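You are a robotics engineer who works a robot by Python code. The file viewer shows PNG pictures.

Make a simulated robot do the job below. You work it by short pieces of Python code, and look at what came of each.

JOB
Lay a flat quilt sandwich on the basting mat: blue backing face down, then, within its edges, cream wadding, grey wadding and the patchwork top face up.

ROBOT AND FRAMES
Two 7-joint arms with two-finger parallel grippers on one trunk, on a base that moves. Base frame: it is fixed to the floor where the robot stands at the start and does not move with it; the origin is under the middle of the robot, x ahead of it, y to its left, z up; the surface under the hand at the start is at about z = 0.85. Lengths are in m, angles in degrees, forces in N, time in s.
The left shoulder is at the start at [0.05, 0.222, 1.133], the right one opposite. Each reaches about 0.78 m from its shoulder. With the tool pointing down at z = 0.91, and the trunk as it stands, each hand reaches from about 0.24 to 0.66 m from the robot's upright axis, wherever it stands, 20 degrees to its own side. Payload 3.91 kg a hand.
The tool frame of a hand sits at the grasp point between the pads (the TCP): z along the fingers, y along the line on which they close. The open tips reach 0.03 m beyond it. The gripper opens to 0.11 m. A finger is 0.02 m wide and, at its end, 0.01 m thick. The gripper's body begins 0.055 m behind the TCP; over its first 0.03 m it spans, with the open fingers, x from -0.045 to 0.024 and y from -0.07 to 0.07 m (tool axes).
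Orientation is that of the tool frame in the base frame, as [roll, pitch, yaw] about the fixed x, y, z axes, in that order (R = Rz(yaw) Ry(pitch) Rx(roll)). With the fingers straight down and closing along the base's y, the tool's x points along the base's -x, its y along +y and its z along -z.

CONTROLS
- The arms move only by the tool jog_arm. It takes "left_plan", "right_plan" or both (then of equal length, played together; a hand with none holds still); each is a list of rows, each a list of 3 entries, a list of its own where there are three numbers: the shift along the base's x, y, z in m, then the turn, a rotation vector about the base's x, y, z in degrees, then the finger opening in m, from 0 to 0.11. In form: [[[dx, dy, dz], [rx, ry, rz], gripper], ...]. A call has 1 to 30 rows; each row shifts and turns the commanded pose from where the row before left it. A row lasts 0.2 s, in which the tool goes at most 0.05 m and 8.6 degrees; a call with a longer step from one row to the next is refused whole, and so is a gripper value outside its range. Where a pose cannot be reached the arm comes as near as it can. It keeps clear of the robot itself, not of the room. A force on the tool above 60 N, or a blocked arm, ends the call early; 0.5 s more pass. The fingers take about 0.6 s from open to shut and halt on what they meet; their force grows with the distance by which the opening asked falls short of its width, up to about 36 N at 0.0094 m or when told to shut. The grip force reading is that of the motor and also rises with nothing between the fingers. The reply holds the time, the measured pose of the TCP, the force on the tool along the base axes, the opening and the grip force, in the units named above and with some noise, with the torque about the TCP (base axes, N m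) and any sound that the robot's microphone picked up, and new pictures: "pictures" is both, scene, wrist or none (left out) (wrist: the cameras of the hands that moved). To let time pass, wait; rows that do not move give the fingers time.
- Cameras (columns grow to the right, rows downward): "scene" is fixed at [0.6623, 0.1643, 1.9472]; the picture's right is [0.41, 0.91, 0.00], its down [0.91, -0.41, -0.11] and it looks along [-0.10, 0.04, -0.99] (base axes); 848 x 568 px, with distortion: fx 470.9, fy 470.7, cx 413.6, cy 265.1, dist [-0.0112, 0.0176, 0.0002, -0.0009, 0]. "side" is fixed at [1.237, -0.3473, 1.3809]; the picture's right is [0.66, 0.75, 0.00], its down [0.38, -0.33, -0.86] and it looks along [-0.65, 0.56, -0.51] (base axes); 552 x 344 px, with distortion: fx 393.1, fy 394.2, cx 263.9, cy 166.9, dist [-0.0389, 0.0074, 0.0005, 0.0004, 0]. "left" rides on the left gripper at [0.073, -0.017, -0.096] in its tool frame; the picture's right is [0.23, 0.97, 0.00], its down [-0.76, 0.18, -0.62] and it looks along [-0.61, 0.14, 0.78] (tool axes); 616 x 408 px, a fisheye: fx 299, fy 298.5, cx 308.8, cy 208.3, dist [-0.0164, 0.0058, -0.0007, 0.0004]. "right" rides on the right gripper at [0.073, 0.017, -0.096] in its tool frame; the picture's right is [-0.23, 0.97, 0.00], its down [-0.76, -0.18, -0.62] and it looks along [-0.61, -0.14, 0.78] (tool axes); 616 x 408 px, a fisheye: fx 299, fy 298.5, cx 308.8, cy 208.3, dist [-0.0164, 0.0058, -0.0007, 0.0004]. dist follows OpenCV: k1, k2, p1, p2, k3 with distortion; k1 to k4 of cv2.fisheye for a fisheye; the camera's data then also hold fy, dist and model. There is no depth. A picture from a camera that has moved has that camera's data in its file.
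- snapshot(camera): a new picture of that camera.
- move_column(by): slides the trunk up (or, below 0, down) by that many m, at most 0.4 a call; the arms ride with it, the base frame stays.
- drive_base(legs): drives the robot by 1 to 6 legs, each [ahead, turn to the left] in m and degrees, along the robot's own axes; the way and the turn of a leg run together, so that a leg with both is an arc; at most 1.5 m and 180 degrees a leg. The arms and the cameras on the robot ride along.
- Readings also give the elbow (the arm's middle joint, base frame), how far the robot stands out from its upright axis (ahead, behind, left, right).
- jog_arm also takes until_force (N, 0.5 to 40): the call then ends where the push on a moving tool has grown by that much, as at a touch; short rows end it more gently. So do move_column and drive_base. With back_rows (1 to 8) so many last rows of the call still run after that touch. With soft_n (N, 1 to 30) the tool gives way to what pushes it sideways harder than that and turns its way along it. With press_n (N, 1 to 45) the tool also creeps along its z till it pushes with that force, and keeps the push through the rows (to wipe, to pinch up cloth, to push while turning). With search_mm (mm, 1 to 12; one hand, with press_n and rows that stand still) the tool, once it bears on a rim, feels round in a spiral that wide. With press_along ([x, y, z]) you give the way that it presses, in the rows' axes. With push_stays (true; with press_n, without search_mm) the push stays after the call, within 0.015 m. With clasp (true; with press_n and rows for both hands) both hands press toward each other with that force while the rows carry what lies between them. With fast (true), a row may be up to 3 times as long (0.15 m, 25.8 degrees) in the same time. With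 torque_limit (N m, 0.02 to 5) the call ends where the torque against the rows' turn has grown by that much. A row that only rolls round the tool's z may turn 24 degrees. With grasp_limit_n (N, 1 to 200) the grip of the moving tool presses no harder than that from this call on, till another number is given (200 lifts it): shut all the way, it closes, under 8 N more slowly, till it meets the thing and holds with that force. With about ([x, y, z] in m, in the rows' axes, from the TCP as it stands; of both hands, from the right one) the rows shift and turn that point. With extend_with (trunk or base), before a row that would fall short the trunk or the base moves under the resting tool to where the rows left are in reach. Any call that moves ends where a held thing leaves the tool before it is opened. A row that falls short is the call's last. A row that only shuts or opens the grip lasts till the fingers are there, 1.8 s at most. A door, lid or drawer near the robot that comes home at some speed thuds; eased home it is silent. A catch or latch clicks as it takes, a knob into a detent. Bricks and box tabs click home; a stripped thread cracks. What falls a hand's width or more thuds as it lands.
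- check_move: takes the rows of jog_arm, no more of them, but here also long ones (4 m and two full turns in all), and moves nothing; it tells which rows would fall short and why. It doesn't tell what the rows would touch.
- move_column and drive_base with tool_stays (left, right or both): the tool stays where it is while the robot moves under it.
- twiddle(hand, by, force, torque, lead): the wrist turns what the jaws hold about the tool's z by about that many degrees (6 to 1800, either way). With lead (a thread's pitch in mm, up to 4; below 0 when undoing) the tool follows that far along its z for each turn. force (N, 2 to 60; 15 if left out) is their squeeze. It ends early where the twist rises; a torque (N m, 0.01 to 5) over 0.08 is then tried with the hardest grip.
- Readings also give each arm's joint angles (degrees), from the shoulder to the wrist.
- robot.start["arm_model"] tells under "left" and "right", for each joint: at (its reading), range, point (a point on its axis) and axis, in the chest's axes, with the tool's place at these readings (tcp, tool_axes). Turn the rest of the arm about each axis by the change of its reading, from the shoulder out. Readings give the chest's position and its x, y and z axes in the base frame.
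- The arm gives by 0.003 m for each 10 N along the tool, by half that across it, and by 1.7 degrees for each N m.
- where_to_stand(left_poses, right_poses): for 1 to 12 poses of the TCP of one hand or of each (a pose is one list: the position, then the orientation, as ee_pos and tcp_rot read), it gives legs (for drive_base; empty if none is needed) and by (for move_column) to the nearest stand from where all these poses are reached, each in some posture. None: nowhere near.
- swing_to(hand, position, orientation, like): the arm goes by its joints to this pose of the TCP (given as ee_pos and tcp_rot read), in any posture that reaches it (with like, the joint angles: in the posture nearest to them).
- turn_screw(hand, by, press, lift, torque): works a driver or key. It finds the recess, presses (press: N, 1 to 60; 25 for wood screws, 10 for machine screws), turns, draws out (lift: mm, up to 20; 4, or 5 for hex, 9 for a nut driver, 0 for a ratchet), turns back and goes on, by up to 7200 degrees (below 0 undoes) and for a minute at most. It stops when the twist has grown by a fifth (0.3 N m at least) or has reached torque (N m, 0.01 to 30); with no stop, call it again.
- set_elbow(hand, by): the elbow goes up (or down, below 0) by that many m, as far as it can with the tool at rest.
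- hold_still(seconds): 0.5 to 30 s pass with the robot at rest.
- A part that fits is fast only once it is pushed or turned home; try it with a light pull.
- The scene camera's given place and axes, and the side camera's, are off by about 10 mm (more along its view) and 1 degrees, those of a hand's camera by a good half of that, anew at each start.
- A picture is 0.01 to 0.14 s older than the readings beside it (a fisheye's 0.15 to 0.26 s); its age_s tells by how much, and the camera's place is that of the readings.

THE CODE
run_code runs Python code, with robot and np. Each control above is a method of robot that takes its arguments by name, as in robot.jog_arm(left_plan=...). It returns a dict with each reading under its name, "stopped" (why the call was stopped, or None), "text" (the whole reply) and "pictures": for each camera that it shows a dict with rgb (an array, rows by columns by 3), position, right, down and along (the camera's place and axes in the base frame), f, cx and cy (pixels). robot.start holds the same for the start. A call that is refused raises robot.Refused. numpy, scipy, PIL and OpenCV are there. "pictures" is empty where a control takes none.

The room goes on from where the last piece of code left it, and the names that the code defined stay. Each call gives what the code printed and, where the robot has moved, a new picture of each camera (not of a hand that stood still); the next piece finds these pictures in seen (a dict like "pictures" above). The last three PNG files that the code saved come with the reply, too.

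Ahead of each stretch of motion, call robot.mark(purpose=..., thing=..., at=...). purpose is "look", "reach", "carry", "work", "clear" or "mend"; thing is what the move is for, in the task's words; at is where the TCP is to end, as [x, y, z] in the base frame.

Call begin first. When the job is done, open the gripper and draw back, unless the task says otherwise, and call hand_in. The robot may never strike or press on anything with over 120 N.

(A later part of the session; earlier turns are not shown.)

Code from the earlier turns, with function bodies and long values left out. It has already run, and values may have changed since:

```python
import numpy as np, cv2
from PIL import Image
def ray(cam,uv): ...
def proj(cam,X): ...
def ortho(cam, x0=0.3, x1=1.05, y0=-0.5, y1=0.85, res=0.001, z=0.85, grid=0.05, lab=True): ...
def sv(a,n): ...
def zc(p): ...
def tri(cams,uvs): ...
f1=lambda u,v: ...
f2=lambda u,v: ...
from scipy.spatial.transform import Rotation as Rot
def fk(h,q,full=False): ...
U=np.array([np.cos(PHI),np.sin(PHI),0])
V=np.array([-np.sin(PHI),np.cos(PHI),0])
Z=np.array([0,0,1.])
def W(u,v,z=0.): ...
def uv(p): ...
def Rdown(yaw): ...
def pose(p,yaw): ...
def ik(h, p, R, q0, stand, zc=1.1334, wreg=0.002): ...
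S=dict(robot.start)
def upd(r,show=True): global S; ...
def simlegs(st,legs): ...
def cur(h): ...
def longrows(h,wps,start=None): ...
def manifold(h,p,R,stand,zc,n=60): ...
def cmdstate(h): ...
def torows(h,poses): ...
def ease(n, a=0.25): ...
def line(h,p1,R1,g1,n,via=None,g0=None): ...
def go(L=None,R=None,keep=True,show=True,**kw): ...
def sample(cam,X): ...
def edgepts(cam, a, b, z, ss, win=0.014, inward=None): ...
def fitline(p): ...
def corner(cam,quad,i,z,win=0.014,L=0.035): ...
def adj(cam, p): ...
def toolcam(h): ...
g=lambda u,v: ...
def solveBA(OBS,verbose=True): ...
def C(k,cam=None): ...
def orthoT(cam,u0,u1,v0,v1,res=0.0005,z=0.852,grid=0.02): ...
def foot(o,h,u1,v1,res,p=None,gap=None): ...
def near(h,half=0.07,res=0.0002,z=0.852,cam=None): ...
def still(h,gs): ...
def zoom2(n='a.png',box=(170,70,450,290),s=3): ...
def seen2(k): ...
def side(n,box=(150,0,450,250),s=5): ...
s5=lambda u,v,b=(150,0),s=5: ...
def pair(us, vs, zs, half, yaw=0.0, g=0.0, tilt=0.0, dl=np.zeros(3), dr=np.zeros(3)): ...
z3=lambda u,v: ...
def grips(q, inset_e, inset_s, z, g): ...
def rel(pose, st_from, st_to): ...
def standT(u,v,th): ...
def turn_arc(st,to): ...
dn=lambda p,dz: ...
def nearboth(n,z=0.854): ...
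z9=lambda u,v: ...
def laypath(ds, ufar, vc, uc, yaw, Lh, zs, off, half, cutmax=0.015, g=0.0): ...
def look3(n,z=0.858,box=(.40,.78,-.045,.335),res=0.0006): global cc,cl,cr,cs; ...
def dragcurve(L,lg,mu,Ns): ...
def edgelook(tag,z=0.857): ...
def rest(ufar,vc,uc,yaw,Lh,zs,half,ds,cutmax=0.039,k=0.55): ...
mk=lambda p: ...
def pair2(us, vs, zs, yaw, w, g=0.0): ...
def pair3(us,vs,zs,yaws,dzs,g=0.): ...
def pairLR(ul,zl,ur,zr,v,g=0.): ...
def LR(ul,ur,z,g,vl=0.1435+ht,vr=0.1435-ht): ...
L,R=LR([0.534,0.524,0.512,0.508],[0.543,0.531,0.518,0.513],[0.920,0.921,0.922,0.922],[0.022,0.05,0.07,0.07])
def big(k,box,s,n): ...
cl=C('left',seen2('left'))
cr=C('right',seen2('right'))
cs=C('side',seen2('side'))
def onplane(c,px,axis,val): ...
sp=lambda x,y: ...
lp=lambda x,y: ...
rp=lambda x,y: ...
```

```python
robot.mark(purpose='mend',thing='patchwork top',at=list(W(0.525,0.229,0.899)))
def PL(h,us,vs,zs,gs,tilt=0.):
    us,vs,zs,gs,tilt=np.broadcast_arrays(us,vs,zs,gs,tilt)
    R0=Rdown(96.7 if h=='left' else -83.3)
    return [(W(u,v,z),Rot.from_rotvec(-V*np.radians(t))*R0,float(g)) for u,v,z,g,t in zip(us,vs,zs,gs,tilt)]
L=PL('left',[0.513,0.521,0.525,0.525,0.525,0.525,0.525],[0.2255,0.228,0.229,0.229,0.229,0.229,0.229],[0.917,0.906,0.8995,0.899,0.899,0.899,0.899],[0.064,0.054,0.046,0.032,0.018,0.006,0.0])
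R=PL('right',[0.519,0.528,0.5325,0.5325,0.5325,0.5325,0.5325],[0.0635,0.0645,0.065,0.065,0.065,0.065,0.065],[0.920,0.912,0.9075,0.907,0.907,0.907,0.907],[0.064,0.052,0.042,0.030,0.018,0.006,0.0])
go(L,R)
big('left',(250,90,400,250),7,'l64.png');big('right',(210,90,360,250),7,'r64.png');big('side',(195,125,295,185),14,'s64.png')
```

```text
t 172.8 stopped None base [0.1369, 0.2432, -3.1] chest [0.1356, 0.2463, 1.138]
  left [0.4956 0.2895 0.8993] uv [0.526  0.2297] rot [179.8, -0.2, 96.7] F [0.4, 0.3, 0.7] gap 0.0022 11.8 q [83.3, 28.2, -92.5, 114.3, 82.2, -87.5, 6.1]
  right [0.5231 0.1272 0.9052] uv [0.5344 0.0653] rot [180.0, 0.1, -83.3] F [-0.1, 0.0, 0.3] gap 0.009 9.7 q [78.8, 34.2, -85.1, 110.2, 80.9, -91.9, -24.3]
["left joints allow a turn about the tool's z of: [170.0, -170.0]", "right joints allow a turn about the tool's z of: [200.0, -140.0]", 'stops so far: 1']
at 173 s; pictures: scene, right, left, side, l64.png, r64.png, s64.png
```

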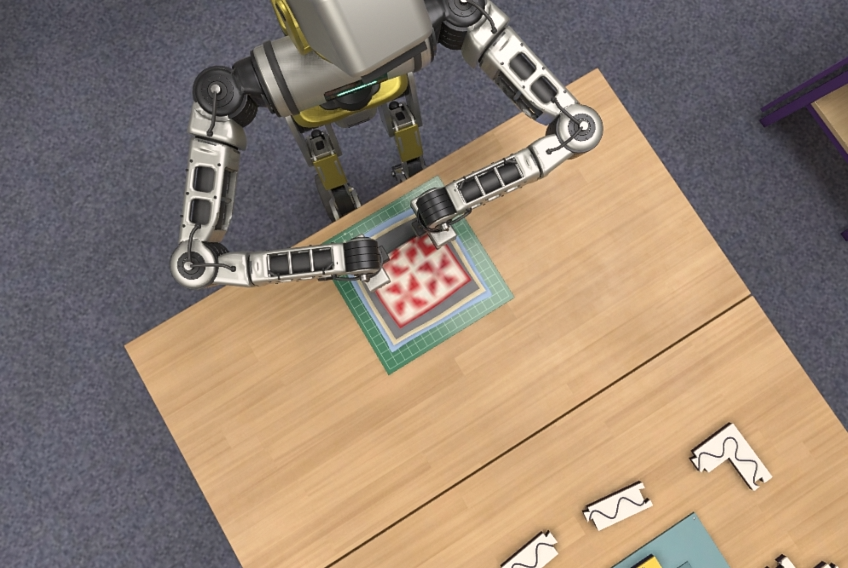

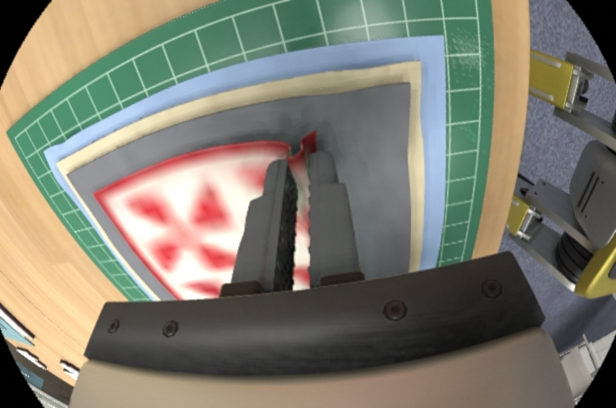

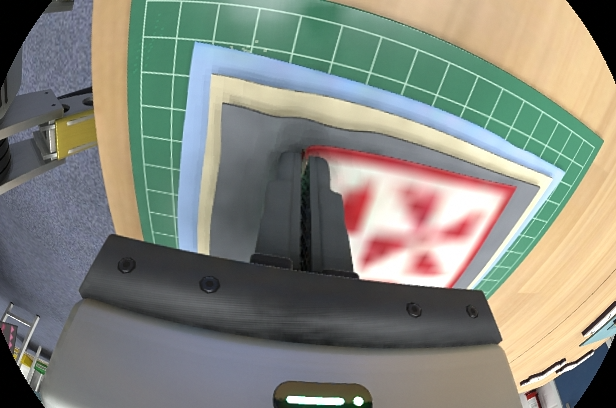

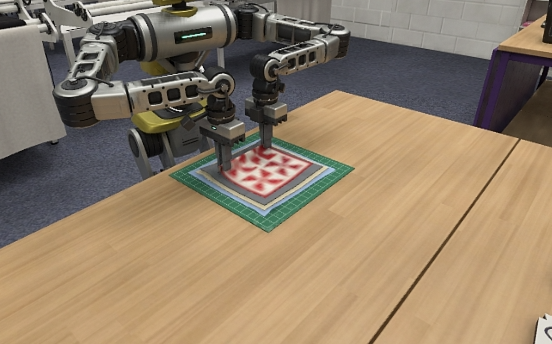

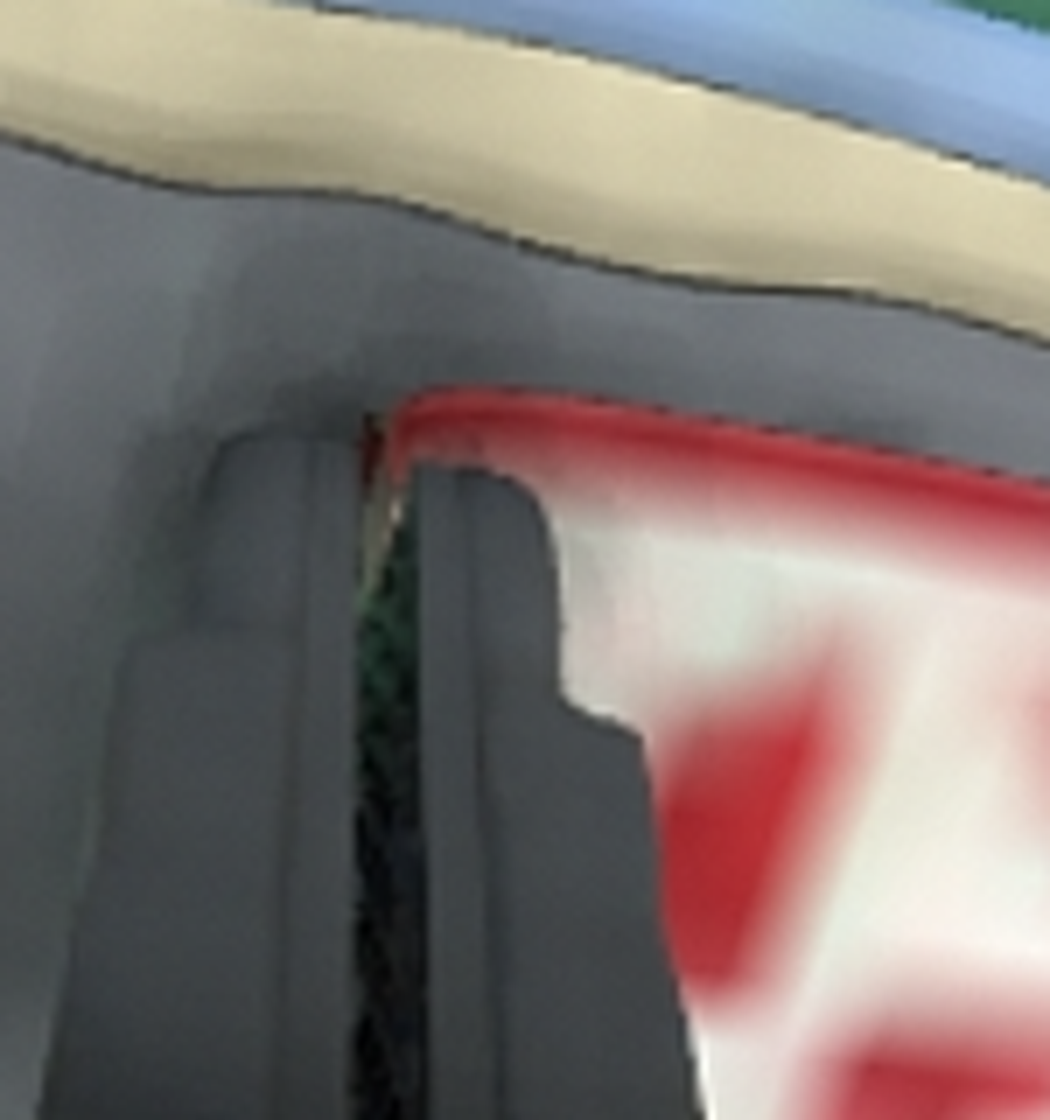

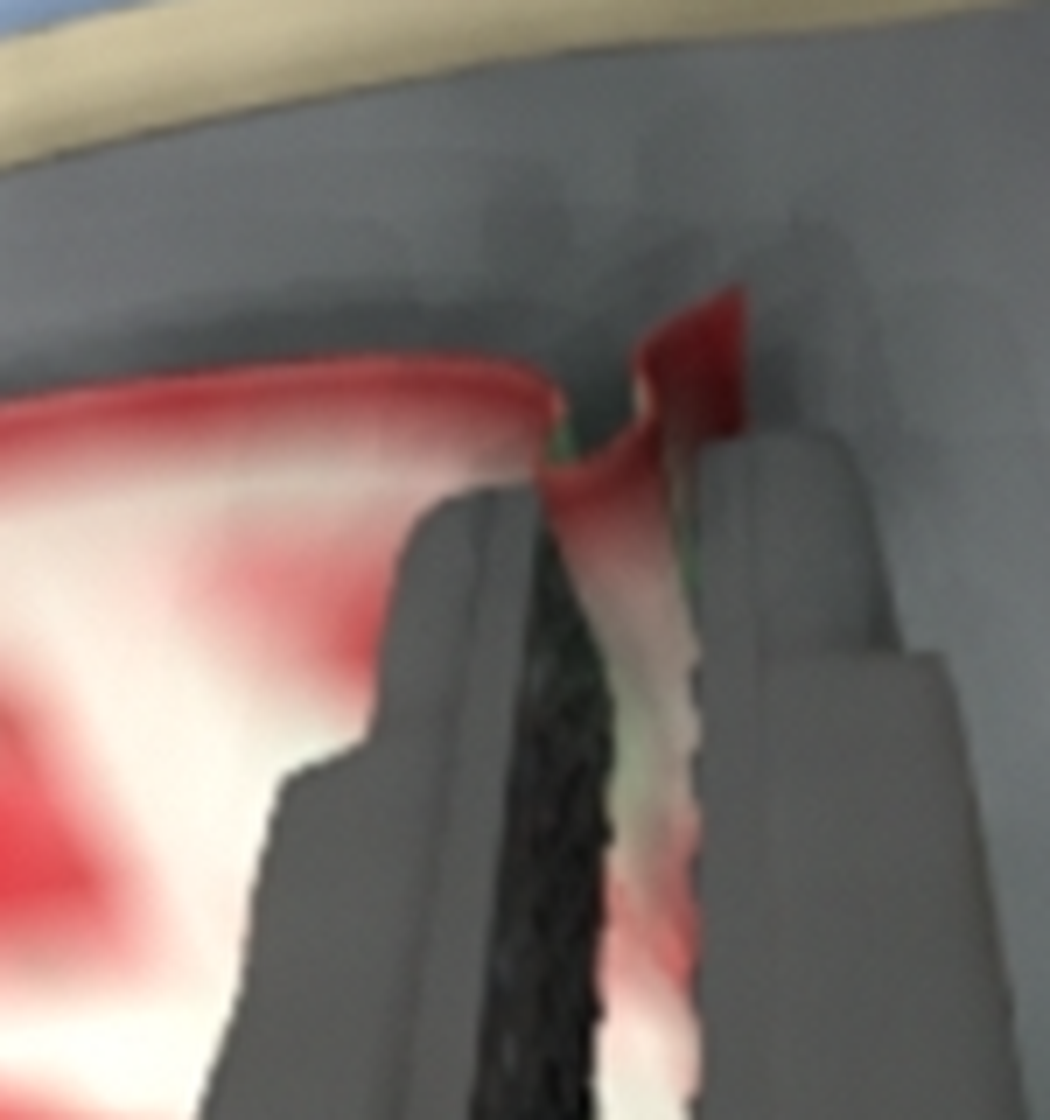

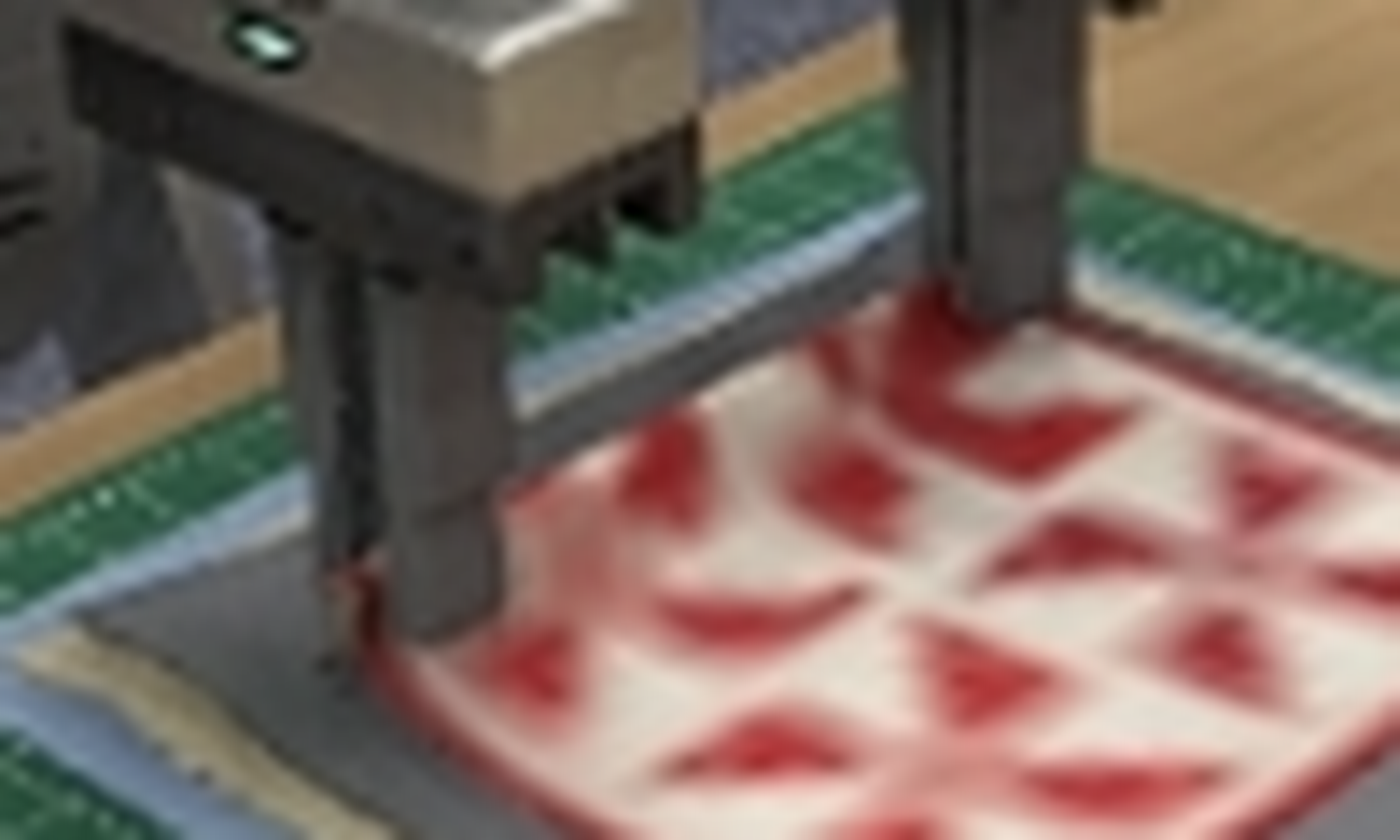

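```python
robot.mark(purpose='mend',thing='patchwork top',at=list(W(0.531,0.229,0.918)))
L=PL('left',[0.526,0.529,0.531],0.229,[0.904,0.913,0.918],0.0)
R=PL('right',[0.533,0.535,0.536],0.065,[0.910,0.915,0.918],0.0)
go(L,R)
big('left',(250,90,400,250),7,'l65.png');big('right',(210,90,360,250),7,'r65.png');big('side',(195,125,295,185),14,'s65.png')
```

```text
t 173.9 stopped None base [0.1369, 0.2432, -3.1] chest [0.1357, 0.2463, 1.138]
  left [0.5021 0.2894 0.9179] uv [0.5324 0.2288] rot [179.8, -0.1, 96.7] F [-0.2, -0.8, -0.5] gap 0.0022 11.4 q [85.1, 28.5, -90.6, 113.7, 84.8, -89.2, 4.9]
  right [0.5271 0.1286 0.9172] uv [0.5385 0.0662] rot [180.0, 0.1, -83.3] F [0.7, 1.2, -1.2] gap 0.009 9.8 q [79.9, 33.8, -84.1, 109.5, 82.3, -93.0, -24.6]
["left joints allow a turn about the tool's z of: [170.0, -170.0]", "right joints allow a turn about the tool's z of: [200.0, -140.0]", 'stops so far: 1']
at 174 s; pictures: scene, right, left, side, l65.png, r65.png, s65.png
```

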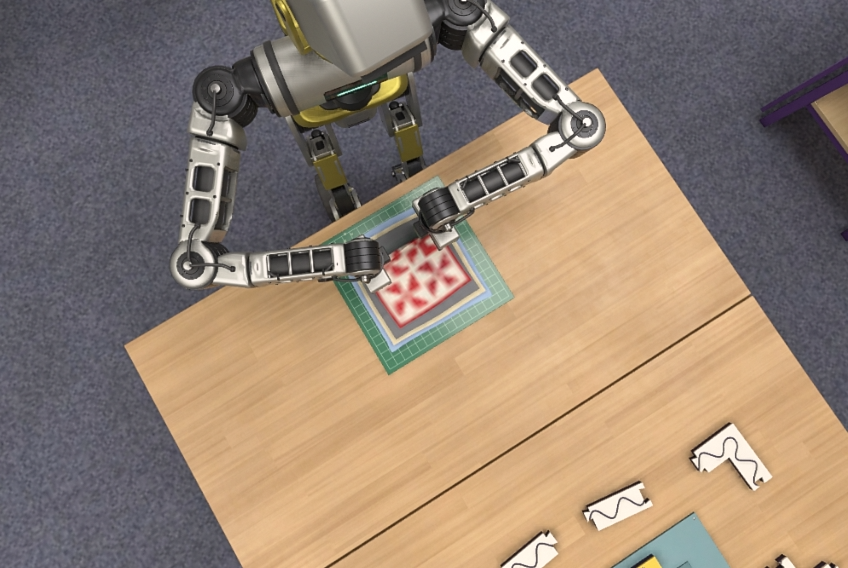

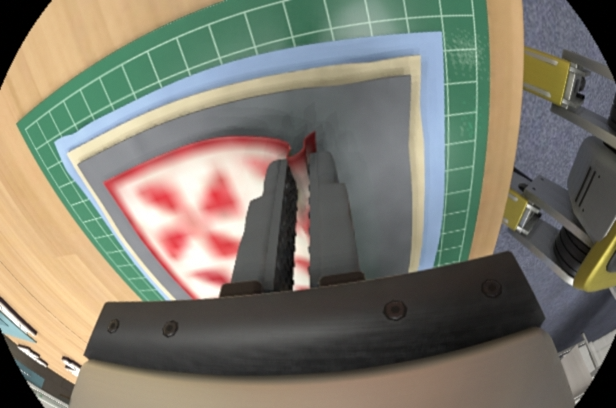

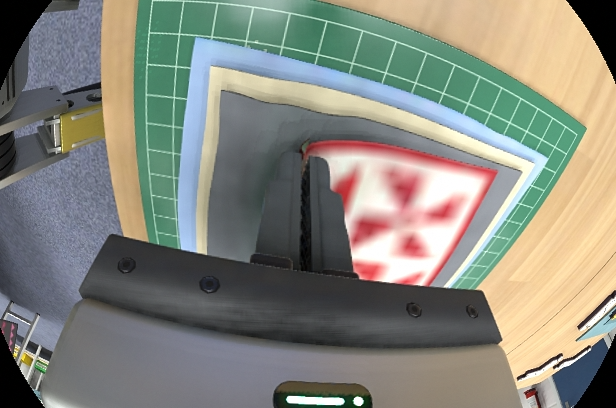

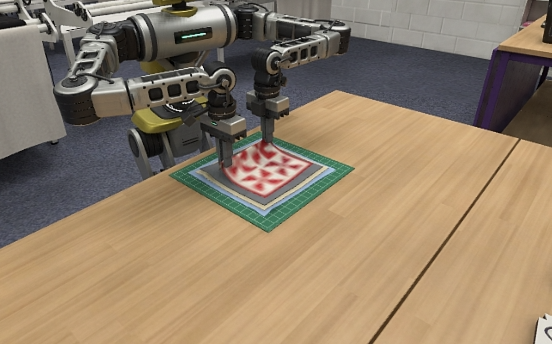

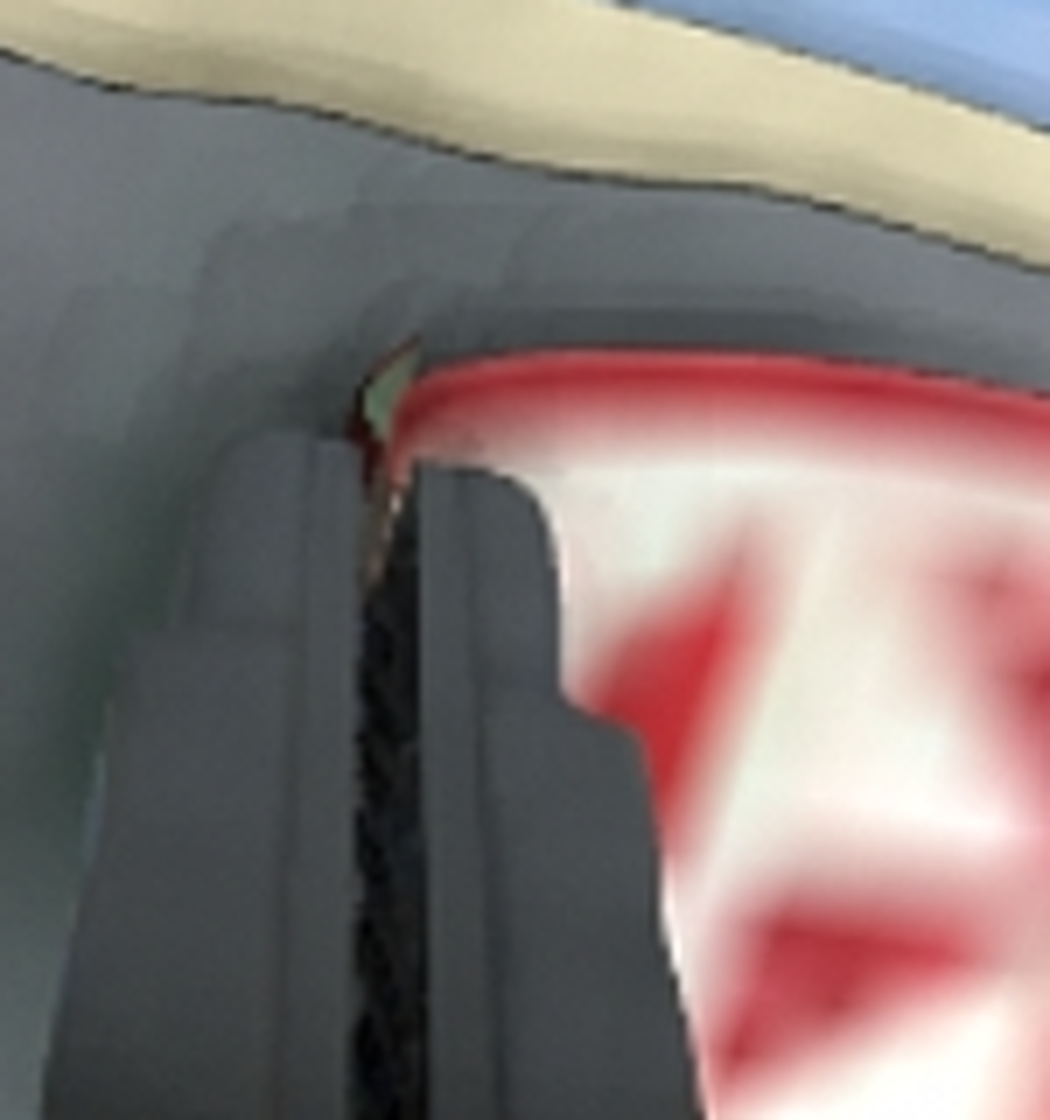

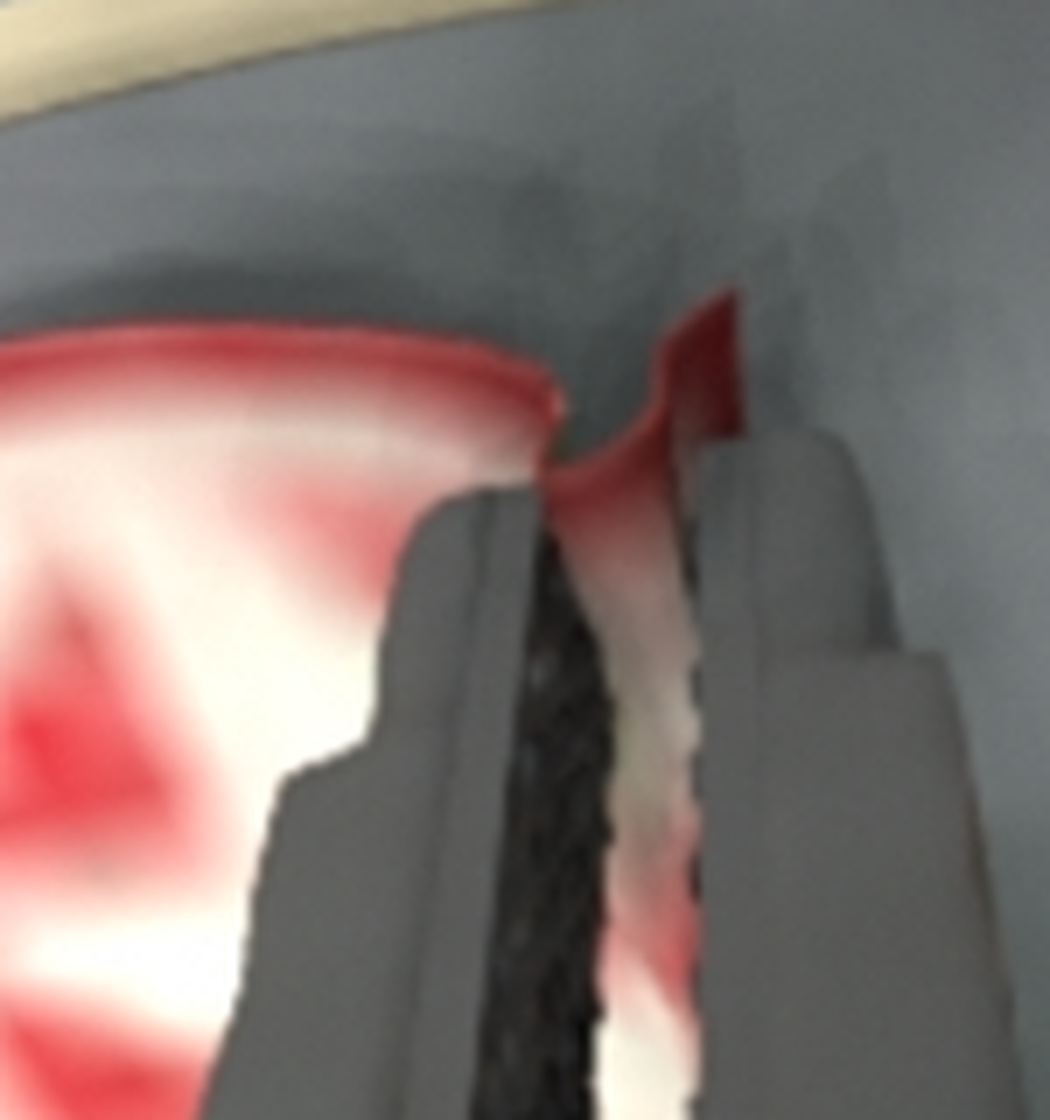

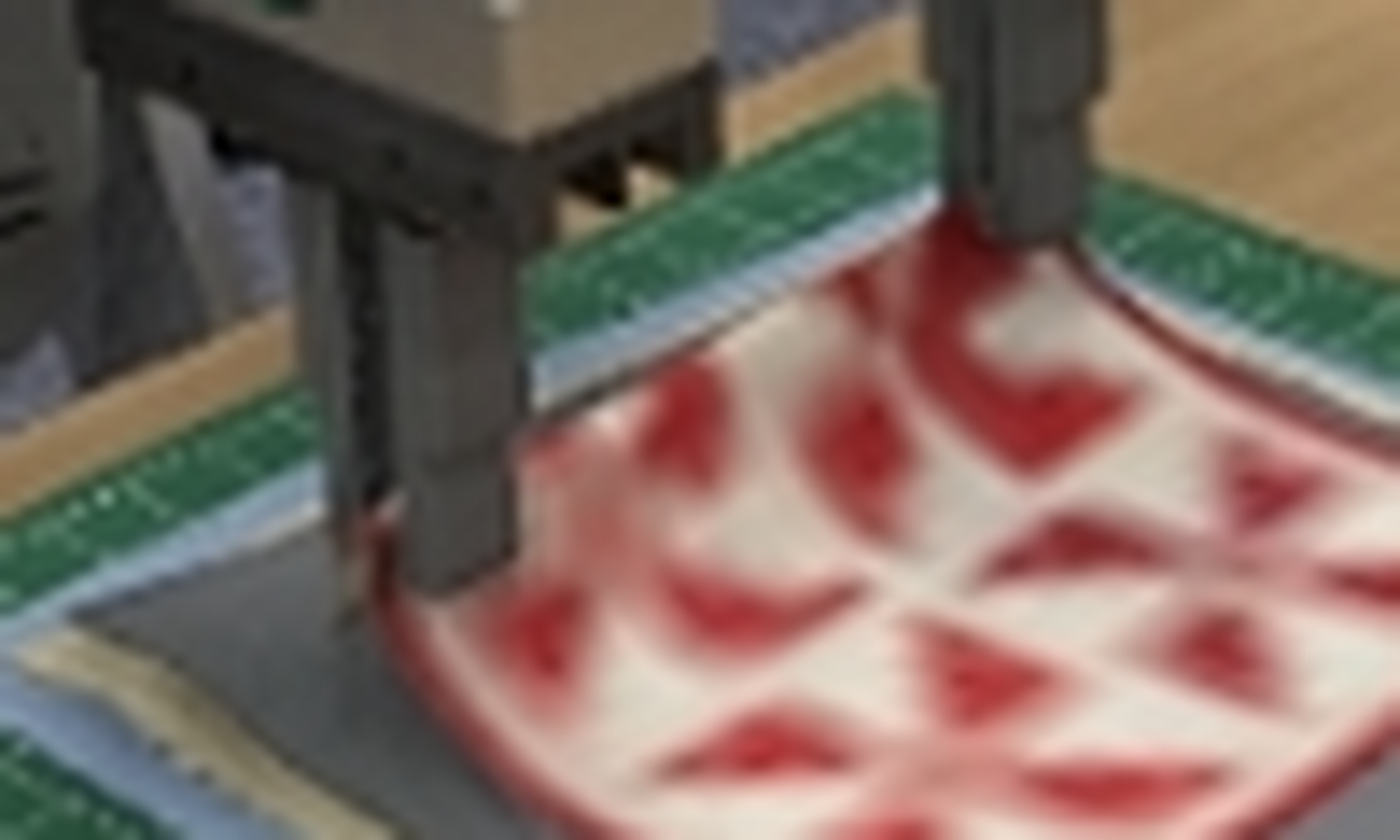

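```python
cl=C('left',seen2('left'));cr=C('right',seen2('right'))
lp=lambda x,y:(250+x/7-0.5,90+y/7-0.5);rp=lambda x,y:(210+x/7-0.5,90+y/7-0.5)
for p in [(420,338),(365,385),(350,420),(370,580),(395,430)]: print('L',p,onplane(cl,lp(*p),V,0.245),onplane(cl,lp(*p),V,0.242))
for p in [(735,290),(665,340),(660,400),(560,470),(560,400)]: print('R',p,onplane(cr,rp(*p),V,0.050),onplane(cr,rp(*p),V,0.052))
ZS=0.8635
def TP(h,us,vs,hs,gs,tilt):
    # fingertip path -> TCP poses
    us,vs,hs,gs,tilt=np.broadcast_arrays(us,vs,hs,gs,tilt);out=[]
    R0=Rdown(96.7 if h=='left' else -83.3)
    for u,v,z,g,t in zip(us,vs,hs,gs,tilt):
        Rr=Rot.from_rotvec(-V*np.radians(t))*R0
        out.append((W(u,v,ZS+z)-Rr.apply([0,0,0.03]),Rr,float(g)))
    return out
tl=[-4,-11,-19,-27,-34,-39,-40,-40,-40]
L=TP('left',[.531,.5315,.532,.533,.5335,.534,.535,.540,.544],0.229,[.025,.025,.025,.025,.025,.024,.020,.016,.012],0.,tl)
R=TP('right',[.536,.537,.538,.539,.540,.540,.540,.541,.542],0.065,[.025,.025,.025,.025,.025,.024,.021,.017,.014],0.,tl)
print(uv(L[-1][0]),L[-1][0],L[-1][1].apply([0,0,1]))
print(robot.check_move(left_plan=torows('left',L),right_plan=torows('right',R))['text'])
```

```text
L (420, 338) [0.5327 0.245  0.8779] [0.5335 0.242  0.8714]
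L (365, 385) [0.5285 0.245  0.8877] [0.5292 0.242  0.8816]
L (350, 420) [0.5276 0.245  0.8935] [0.5281 0.242  0.8877]
L (370, 580) [0.5291 0.245  0.9136] [0.5298 0.242  0.9087]
L (395, 430) [0.5307 0.245  0.8936] [0.5314 0.242  0.8878]
R (735, 290) [0.53   0.05   0.8744] [0.5303 0.052  0.8698]
R (665, 340) [0.535  0.05   0.8805] [0.5356 0.052  0.8761]
R (660, 400) [0.5353 0.05   0.8897] [0.5358 0.052  0.8857]
R (560, 470) [0.5417 0.05   0.8967] [0.5424 0.052  0.8929]
R (560, 400) [0.5422 0.05   0.8866] [0.543  0.052  0.8824]
[0.5633 0.229 ] [0.5327 0.2932 0.8985] [-0.6384 -0.075  -0.766 ]
every row is in reach
at 174 s; pictures: scene, side
```

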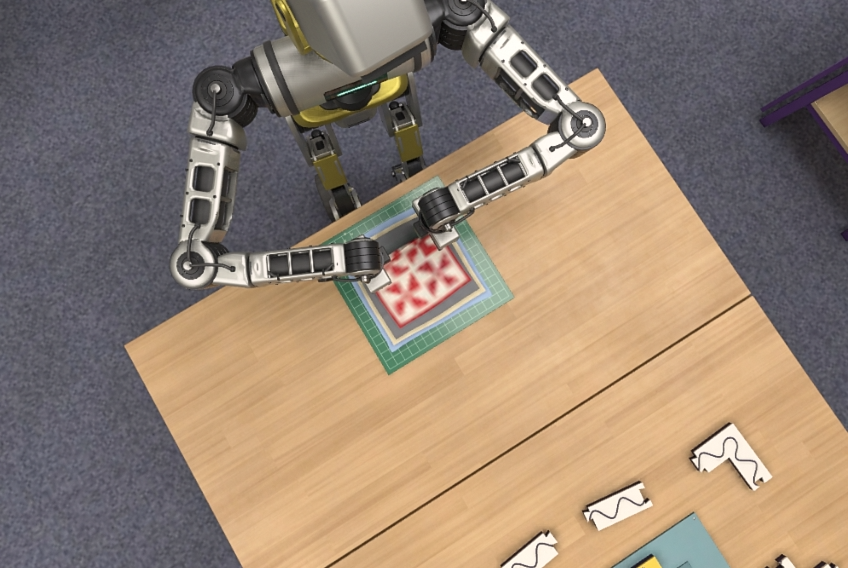

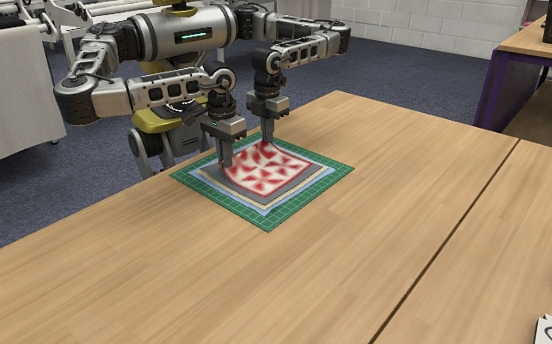

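```python
tl=[-4,-11,-19,-27,-34,-39,-40,-40]
L=TP('left',[.531,.5315,.532,.533,.5335,.534,.536,.540],0.229,[.025,.025,.025,.024,.022,.019,.015,.012],0.,tl)
R=TP('right',[.536,.537,.538,.539,.540,.540,.540,.541],0.065,[.025,.025,.025,.024,.022,.020,.017,.0145],0.,tl)
robot.mark(purpose='mend',thing='patchwork top',at=list(L[-1][0]))
go(L,R)
def tipinfo():
    for h in('left','right'):
        p=np.array(S[h+'_ee_pos'])+Rot.from_euler('xyz',S[h+'_tcp_rot'],degrees=True).apply([0,0,0.03]);print(h,'tip',uv(p),round(p[2],4))
tipinfo()
big('left',(230,80,420,250),6,'l66.png');big('right',(190,80,380,250),6,'r66.png');big('side',(195,105,315,205),11,'s66.png')
```

```text
t 176.1 stopped None base [0.1369, 0.2432, -3.1] chest [0.1345, 0.2479, 1.1327]
  left [0.5279 0.2927 0.8997] uv [0.5584 0.2291] rot [-140.2, -0.2, 96.6] F [1.2, -0.4, -0.6] gap 0.0022 11.6 q [76.9, 20.6, -86.6, 75.2, 114.7, -102.7, -22.9]
  right [0.5482 0.1318 0.901 ] uv [0.5598 0.0669] rot [140.3, -0.1, -83.3] F [-0.2, 0.8, -0.7] gap 0.002 35.9 q [85.6, 13.9, -100.6, 63.4, 116.9, -108.4, -48.6]
["left joints allow a turn about the tool's z of: [150.0, -220.0]", "right joints allow a turn about the tool's z of: [240.0, -120.0]", 'stops so far: 1']
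left tip [0.5392 0.2292] 0.8767
right tip [0.5407 0.0669] 0.8779
at 176 s; pictures: scene, right, left, side, l66.png, r66.png, s66.png
```

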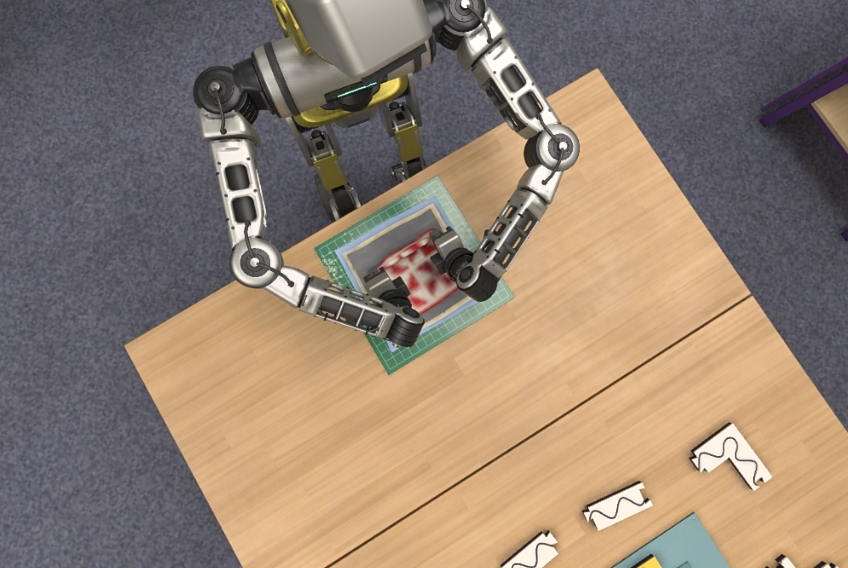

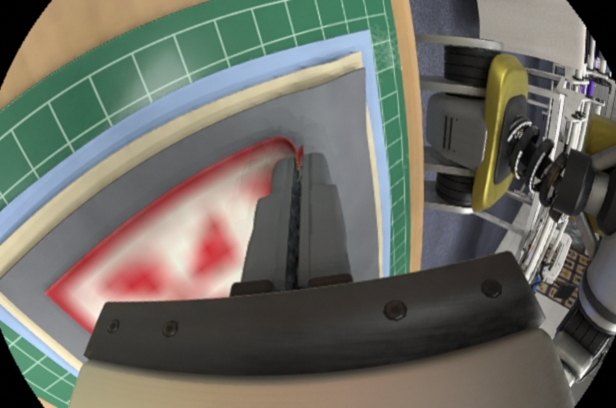

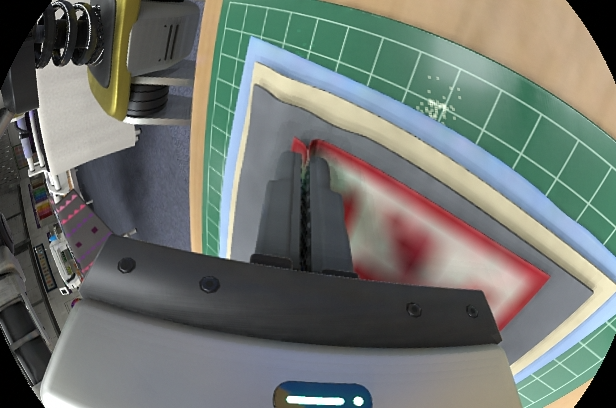

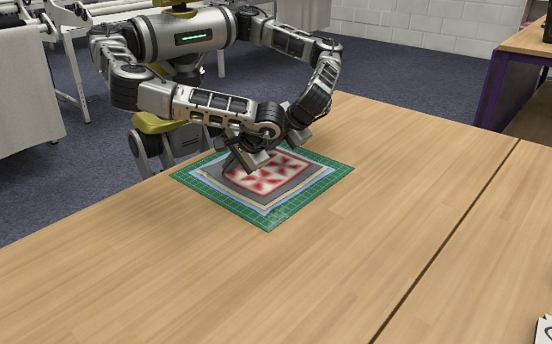

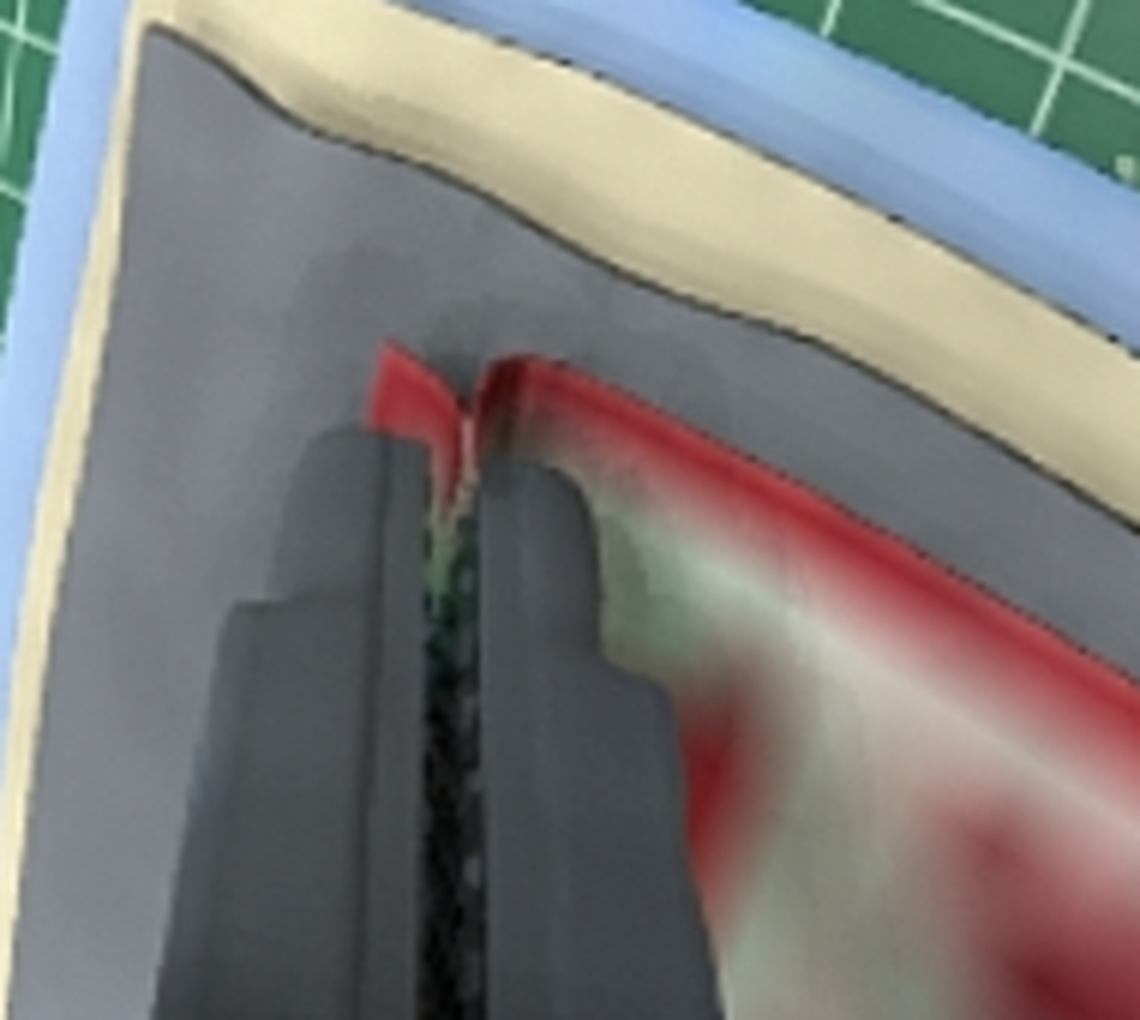

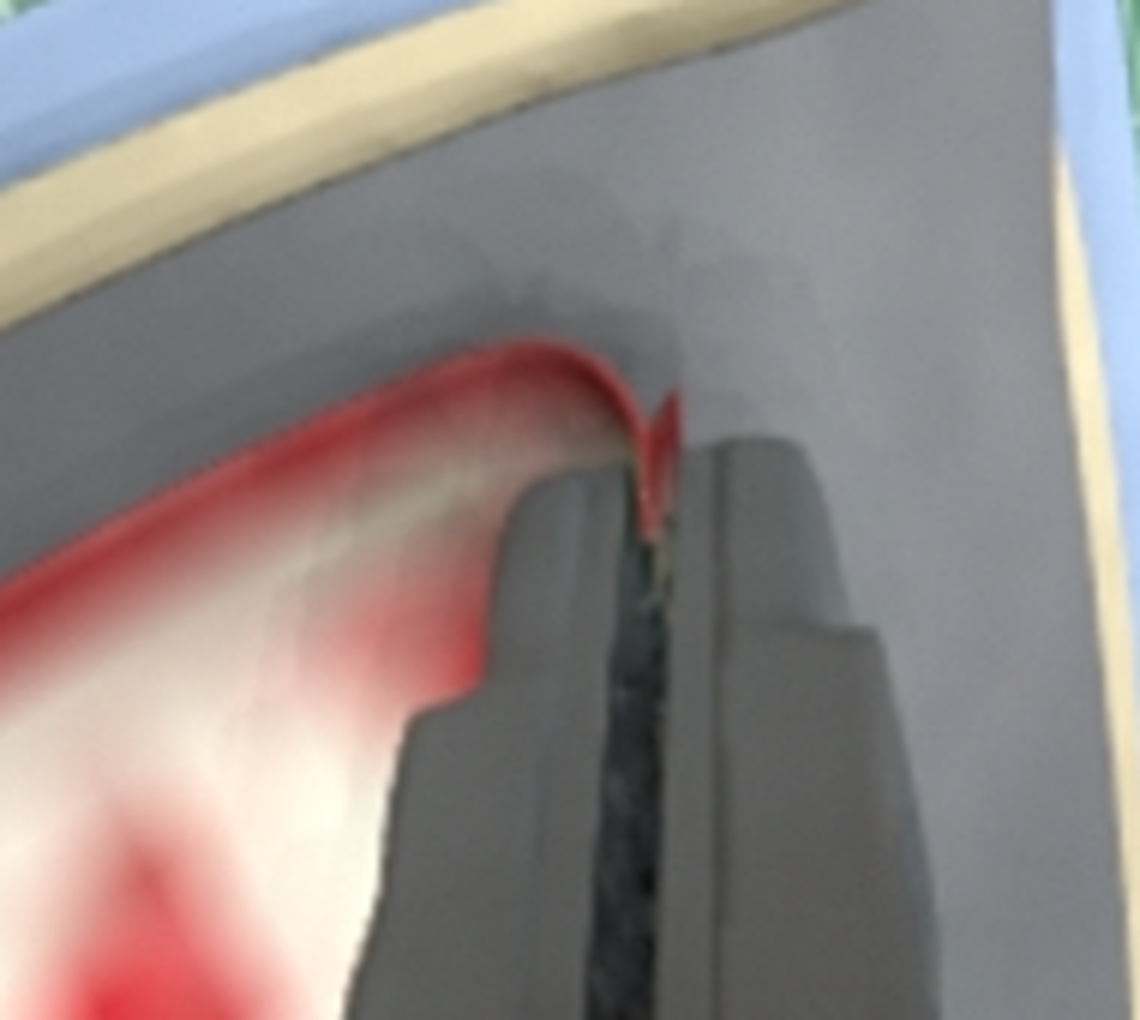

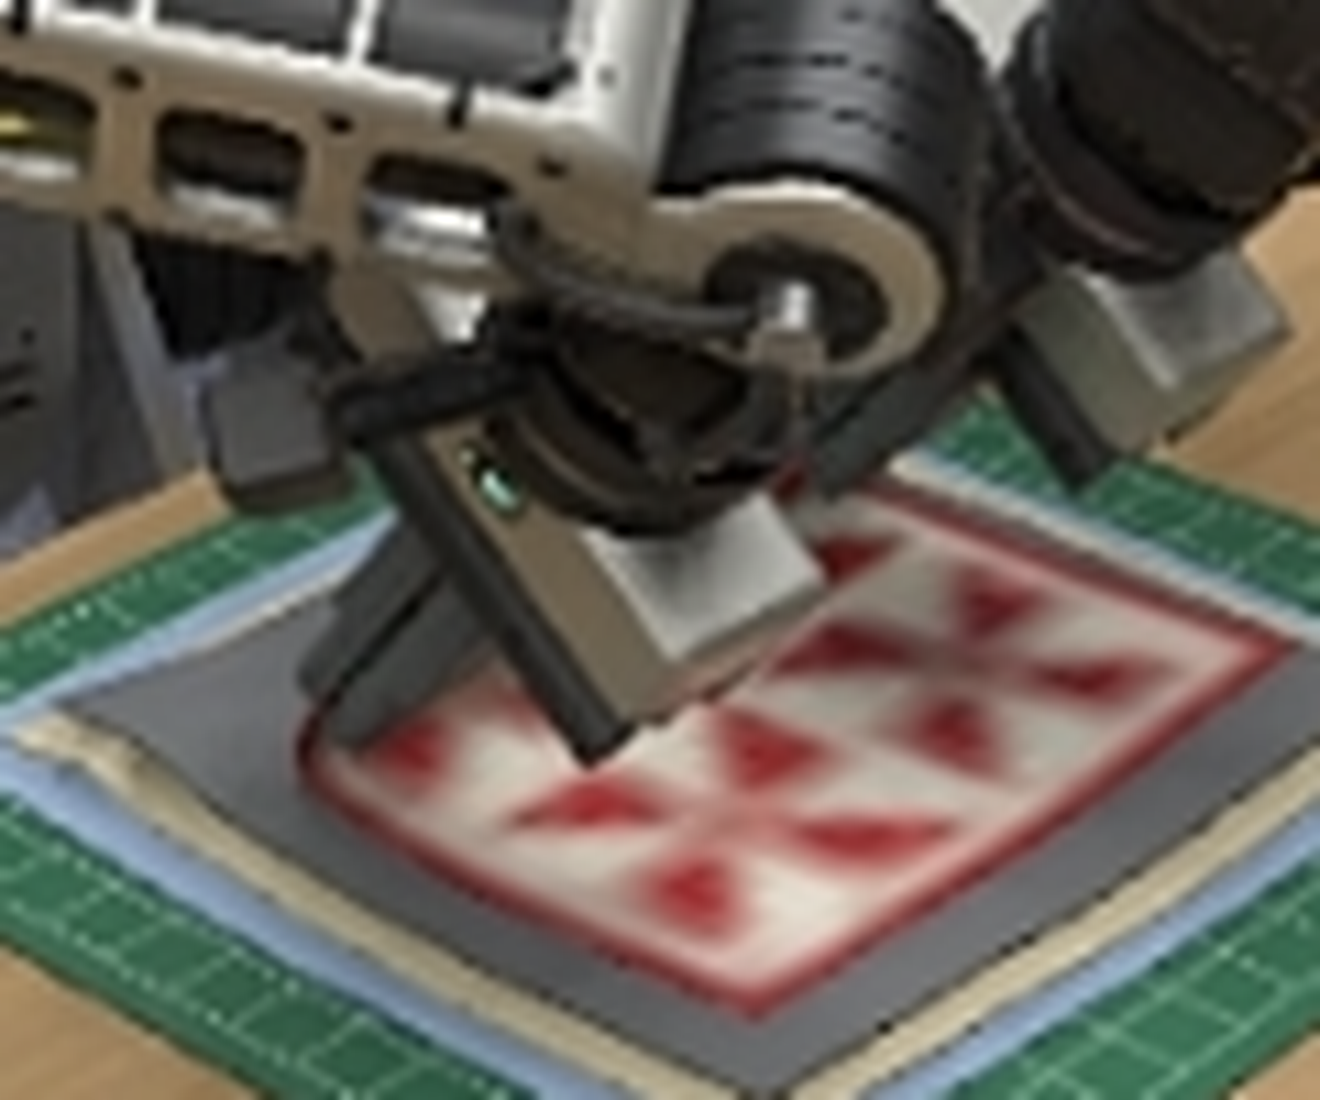

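```python
look3('o67.png',z=0.866,box=(.44,.62,0.0,.29),res=0.00045)
big('scene',(350,200,470,310),9,'c67.png')
lp=lambda x,y:(230+x/6-0.5,80+y/6-0.5);rp=lambda x,y:(190+x/6-0.5,80+y/6-0.5)
for p in [(385,340),(440,380),(465,420),(450,520),(480,385),(520,355),(800,490)]: print('L',p,onplane(cl,lp(*p),V,0.2445),onplane(cl,lp(*p),Z,0.865))
for p in [(678,388),(650,430),(648,540),(630,400),(590,355),(530,340),(300,425)]: print('R',p,onplane(cr,rp(*p),V,0.051),onplane(cr,rp(*p),V,0.053))
```

```text
L (385, 340) [0.5296 0.2445 0.8734] [0.5235 0.2397 0.865 ]
L (440, 380) [0.537  0.2445 0.8746] [0.5306 0.239  0.865 ]
L (465, 420) [0.5427 0.2445 0.8781] [0.5343 0.2367 0.865 ]
L (450, 520) [0.5523 0.2445 0.8914] [0.5356 0.2266 0.865 ]
L (480, 385) [0.5392 0.2445 0.8719] [0.5348 0.2406 0.865 ]
L (520, 355) [0.5371 0.2445 0.8635] [0.538  0.2453 0.865 ]
L (800, 490) [0.5644 0.2445 0.859 ] [0.5667 0.2476 0.865 ]
R (678, 388) [0.5394 0.051  0.8794] [0.5372 0.053  0.8758]
R (650, 430) [0.5449 0.051  0.8829] [0.5429 0.053  0.8794]
R (648, 540) [0.5549 0.051  0.8956] [0.5532 0.053  0.8926]
R (630, 400) [0.5426 0.051  0.8772] [0.5405 0.053  0.8736]
R (590, 355) [0.5391 0.051  0.8669] [0.5369 0.053  0.8629]
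R (530, 340) [0.5398 0.051  0.8586] [0.5376 0.053  0.8544]
R (300, 425) [0.5595 0.051  0.8508] [0.558  0.053  0.8463]
at 176 s; pictures: o67.png, c67.png
```

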